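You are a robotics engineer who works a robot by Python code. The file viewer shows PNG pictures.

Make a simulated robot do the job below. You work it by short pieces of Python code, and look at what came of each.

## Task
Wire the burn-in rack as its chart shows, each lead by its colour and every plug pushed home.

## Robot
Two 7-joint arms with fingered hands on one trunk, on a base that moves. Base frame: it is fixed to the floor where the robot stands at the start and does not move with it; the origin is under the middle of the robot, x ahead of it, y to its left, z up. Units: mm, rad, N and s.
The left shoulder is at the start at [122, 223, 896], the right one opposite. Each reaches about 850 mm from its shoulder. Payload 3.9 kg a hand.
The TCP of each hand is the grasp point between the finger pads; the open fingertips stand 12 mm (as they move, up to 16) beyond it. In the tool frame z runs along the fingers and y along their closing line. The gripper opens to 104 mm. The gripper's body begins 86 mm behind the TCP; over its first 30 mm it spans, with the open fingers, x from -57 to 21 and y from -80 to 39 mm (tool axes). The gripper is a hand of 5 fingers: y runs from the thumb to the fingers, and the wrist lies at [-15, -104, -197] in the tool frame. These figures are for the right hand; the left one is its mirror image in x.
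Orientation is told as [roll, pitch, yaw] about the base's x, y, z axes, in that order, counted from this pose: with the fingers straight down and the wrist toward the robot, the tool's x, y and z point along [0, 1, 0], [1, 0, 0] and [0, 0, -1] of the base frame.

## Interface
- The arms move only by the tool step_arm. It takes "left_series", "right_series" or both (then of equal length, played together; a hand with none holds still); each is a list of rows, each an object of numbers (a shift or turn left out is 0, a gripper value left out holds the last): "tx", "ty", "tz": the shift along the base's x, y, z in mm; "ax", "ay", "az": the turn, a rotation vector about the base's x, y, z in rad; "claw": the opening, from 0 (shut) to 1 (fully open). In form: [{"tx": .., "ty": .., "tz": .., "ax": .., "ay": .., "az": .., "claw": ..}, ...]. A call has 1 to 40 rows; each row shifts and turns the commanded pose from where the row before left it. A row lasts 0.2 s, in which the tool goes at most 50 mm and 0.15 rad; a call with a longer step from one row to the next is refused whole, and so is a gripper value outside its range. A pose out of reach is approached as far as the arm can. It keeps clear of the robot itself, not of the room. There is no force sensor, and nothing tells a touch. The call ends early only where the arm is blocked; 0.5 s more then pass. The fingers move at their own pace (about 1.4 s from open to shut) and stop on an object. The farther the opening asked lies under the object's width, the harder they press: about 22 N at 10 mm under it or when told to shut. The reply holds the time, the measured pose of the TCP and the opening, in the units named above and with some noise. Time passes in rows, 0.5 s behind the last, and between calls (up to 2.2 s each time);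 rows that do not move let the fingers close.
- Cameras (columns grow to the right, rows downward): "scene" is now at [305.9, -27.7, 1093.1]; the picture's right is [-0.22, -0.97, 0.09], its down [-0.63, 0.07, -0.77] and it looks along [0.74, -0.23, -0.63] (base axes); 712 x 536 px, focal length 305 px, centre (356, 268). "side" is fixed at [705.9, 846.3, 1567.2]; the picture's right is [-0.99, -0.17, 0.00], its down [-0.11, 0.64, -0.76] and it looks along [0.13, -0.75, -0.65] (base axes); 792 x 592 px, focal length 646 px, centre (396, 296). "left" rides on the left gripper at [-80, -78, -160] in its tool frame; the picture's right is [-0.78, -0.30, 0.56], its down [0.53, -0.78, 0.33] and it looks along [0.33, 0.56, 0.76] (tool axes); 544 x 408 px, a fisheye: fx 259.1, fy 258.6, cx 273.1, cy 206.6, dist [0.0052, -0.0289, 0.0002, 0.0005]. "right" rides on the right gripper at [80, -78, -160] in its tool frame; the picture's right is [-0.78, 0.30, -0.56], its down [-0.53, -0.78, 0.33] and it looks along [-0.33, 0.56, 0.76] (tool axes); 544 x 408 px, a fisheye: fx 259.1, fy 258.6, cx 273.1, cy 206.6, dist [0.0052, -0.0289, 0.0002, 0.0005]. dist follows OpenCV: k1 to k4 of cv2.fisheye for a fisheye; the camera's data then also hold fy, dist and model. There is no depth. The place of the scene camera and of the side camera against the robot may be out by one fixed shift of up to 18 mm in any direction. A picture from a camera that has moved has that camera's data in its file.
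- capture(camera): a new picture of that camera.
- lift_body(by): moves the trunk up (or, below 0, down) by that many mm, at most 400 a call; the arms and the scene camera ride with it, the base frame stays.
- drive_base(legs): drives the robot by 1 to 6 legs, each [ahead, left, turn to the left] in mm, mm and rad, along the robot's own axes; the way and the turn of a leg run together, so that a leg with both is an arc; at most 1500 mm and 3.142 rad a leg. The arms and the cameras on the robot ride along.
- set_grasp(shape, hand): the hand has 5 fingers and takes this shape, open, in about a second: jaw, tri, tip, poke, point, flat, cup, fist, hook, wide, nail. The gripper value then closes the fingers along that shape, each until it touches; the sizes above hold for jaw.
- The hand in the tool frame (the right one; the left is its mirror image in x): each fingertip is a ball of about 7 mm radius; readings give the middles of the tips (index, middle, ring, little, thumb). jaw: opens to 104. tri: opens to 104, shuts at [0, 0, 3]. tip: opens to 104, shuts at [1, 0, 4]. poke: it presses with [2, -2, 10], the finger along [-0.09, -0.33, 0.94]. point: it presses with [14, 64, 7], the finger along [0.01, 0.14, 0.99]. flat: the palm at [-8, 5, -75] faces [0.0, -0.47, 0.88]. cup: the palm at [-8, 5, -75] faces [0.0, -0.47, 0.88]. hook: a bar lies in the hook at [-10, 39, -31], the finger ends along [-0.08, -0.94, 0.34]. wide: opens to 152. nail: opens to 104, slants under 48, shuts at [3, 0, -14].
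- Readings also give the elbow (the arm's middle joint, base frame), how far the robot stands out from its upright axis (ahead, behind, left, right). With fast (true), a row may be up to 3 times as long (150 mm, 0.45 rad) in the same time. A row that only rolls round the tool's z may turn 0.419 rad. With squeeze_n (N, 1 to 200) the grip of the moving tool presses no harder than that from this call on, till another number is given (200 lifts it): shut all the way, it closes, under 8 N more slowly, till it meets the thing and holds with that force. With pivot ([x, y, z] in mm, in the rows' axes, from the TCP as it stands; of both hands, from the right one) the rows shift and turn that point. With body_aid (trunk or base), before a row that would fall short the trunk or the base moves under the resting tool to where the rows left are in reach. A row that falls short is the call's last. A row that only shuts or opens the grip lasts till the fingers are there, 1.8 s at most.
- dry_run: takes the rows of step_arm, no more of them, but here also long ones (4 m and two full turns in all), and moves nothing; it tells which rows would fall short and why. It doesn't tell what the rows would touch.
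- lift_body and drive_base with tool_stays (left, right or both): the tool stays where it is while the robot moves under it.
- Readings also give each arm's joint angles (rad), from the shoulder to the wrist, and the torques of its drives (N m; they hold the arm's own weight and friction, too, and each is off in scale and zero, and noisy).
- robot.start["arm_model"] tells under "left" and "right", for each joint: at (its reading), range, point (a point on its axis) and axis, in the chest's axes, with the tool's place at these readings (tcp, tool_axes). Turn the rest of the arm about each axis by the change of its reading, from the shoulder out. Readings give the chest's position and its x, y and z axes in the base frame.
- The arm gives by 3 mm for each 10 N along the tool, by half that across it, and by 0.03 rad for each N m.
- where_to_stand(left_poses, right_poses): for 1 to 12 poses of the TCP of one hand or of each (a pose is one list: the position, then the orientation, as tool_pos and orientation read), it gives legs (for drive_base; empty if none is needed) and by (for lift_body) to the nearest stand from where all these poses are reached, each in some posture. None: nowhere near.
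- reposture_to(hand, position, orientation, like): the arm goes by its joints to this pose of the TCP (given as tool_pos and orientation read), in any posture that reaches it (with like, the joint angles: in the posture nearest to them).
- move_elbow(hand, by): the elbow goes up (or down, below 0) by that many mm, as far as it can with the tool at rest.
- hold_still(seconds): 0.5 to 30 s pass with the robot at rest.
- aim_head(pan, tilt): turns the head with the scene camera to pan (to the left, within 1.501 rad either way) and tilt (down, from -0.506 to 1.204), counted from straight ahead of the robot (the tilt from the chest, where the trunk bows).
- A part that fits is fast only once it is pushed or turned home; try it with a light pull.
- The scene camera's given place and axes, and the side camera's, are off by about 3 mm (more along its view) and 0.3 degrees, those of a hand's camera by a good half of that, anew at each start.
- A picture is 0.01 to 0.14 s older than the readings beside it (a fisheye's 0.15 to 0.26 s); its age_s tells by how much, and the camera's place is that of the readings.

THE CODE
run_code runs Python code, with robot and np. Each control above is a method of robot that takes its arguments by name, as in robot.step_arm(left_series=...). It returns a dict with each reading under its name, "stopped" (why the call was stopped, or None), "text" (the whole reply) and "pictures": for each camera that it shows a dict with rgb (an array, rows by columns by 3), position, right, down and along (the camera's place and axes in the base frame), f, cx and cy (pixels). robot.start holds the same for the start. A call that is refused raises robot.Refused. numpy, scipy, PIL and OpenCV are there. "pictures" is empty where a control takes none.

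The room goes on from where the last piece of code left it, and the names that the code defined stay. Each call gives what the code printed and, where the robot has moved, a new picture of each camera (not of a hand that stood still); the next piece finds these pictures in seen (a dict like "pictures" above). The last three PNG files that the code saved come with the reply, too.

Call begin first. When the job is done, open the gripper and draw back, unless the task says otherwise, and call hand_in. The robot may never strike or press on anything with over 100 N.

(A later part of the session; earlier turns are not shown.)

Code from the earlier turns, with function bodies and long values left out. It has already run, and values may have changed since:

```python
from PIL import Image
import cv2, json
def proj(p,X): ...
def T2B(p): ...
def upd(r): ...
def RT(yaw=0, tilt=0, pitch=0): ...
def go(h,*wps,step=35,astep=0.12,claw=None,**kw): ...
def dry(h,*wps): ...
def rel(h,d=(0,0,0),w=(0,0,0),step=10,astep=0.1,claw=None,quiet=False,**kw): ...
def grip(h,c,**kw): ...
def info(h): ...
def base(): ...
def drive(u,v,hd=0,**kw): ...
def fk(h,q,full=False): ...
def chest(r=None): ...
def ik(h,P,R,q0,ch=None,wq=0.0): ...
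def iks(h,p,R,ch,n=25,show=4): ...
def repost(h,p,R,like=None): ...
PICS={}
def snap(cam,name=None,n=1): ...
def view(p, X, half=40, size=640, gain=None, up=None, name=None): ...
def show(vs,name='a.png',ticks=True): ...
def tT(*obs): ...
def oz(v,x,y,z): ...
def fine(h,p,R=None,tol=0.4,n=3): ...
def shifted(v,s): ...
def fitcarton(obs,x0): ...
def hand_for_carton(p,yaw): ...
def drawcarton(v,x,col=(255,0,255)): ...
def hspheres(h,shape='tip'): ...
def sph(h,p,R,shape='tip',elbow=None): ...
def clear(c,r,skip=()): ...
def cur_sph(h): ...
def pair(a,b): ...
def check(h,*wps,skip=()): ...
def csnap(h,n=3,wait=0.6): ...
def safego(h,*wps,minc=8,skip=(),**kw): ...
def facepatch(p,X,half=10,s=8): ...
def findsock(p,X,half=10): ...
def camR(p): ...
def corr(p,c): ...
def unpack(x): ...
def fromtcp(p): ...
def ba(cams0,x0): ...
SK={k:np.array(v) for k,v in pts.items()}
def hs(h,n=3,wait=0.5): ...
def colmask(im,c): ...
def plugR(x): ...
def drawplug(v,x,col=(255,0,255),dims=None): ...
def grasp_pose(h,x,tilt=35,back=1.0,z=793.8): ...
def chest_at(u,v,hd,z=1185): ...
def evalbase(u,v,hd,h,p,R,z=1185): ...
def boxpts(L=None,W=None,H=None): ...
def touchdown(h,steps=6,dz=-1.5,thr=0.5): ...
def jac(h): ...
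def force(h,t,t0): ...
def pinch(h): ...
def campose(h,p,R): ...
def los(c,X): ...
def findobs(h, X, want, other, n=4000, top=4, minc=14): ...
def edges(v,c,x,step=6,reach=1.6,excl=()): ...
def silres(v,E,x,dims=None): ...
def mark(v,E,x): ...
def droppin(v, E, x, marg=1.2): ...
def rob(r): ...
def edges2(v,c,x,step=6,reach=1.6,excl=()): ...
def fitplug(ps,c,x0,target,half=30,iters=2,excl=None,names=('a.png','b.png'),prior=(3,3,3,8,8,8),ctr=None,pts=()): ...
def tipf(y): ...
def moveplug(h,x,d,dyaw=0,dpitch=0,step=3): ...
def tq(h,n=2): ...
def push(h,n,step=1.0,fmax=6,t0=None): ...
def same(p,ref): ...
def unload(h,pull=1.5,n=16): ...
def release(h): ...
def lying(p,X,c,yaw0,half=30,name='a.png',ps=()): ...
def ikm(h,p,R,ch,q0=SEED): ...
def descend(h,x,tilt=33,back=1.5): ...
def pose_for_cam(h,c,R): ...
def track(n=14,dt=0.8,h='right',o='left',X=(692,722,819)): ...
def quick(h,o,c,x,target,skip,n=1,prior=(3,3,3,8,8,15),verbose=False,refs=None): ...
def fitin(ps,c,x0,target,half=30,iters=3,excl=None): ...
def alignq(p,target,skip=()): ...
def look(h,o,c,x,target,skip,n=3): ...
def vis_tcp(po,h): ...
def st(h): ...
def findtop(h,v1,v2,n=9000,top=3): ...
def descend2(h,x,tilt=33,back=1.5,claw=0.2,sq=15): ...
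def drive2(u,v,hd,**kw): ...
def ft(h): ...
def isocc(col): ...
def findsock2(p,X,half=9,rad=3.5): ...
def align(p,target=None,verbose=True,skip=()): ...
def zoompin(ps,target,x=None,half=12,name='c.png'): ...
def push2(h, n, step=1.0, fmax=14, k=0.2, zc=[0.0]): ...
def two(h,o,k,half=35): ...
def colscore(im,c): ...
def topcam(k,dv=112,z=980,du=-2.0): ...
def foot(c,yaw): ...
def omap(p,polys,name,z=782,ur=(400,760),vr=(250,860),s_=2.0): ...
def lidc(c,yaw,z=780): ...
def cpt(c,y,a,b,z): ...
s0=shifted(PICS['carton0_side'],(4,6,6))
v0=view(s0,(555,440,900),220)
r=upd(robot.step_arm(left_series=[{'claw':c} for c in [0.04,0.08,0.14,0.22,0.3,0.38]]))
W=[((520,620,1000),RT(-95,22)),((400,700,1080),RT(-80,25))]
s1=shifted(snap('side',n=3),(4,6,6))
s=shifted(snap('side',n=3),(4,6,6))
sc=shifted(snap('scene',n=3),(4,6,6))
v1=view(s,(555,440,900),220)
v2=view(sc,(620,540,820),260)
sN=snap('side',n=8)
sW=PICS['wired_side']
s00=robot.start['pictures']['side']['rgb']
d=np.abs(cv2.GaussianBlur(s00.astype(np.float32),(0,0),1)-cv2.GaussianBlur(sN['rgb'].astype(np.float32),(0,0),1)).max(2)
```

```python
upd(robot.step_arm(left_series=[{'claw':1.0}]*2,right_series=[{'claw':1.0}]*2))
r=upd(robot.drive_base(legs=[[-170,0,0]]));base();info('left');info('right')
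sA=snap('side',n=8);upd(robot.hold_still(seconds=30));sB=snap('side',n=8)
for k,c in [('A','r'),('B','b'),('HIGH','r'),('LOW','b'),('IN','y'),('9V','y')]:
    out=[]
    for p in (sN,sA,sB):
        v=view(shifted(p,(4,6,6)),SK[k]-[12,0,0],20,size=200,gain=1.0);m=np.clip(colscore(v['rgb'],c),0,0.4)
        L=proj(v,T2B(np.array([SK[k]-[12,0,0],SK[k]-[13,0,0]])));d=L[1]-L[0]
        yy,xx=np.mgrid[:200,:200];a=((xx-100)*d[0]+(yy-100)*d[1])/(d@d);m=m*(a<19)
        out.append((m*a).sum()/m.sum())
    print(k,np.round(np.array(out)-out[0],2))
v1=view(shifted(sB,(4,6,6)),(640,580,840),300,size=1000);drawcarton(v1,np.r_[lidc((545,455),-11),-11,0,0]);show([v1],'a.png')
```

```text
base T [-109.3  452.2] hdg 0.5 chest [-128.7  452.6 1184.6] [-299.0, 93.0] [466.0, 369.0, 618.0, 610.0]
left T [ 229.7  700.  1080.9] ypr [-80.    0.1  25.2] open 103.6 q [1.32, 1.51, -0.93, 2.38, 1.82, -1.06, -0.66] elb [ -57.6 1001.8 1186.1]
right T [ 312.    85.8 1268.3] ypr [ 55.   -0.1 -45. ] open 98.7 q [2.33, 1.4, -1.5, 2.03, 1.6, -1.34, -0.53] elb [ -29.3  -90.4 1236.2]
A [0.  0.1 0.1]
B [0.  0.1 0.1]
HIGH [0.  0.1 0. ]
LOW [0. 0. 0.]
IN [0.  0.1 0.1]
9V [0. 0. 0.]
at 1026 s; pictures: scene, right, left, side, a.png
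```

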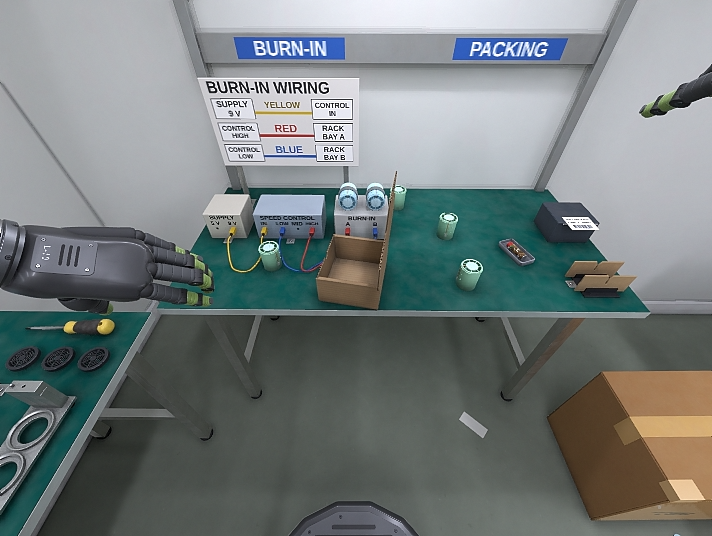

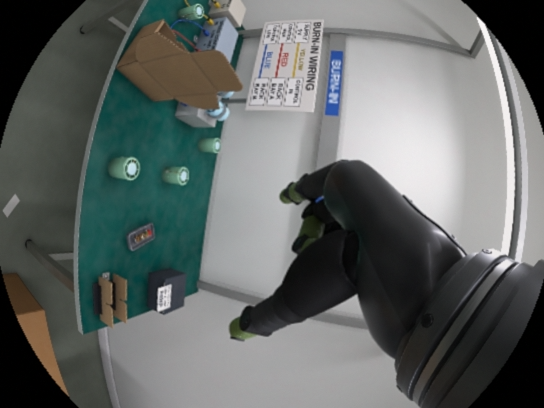

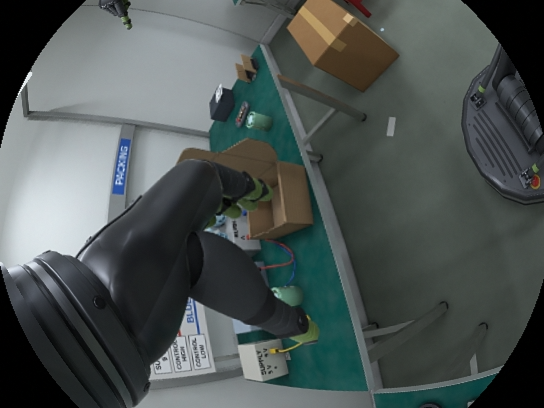

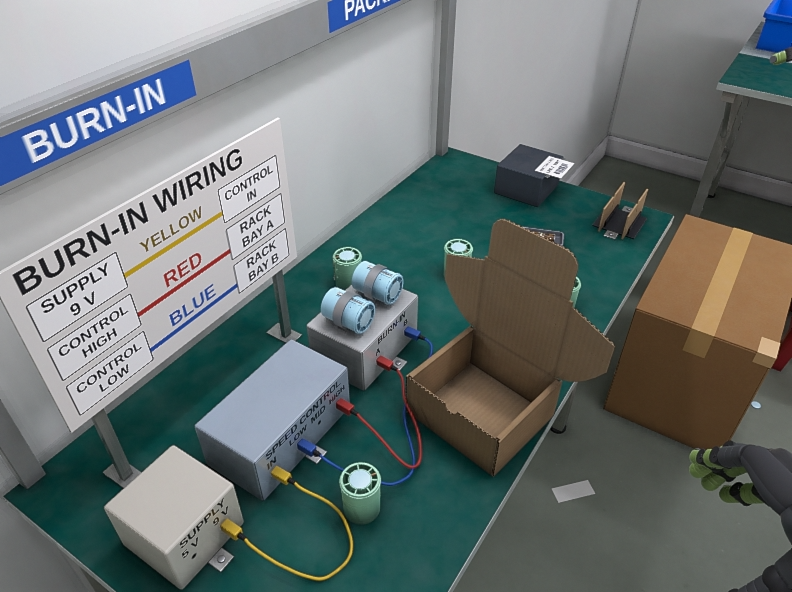

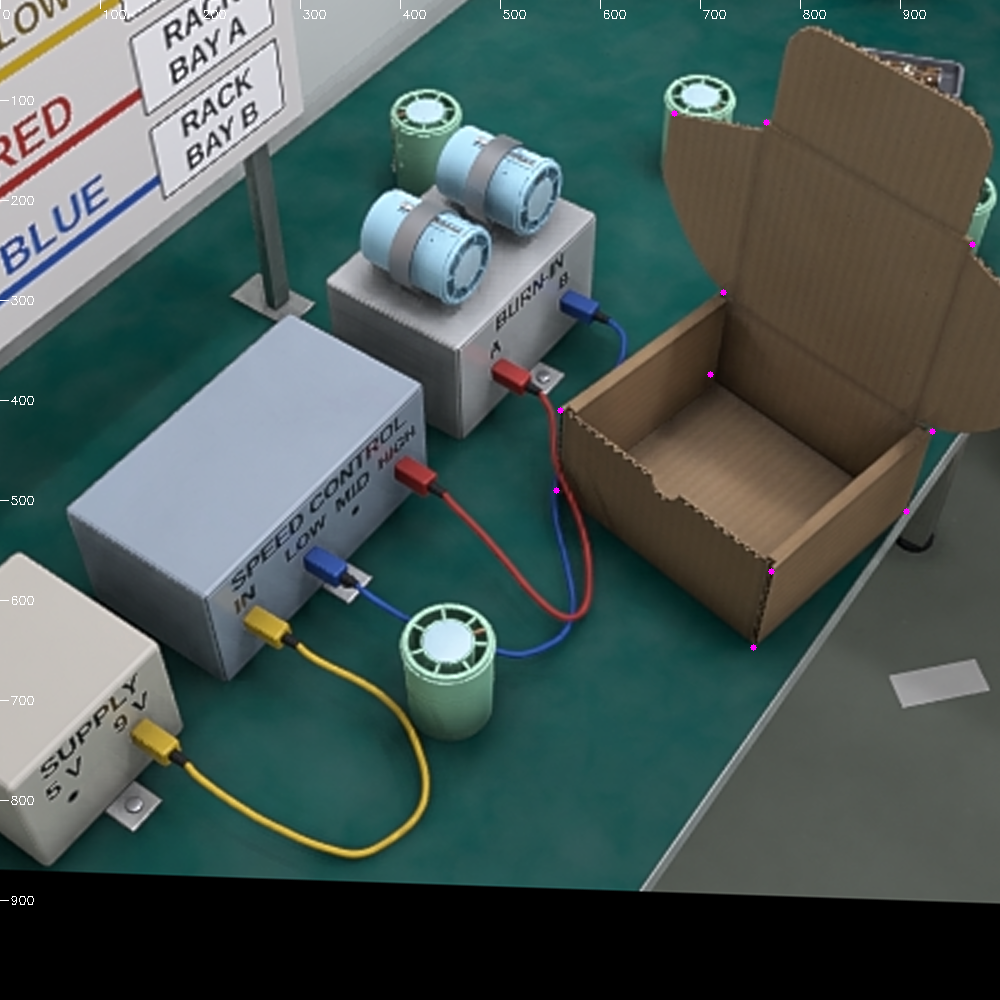

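Request:
hand_in()

```text
Handed in.
```

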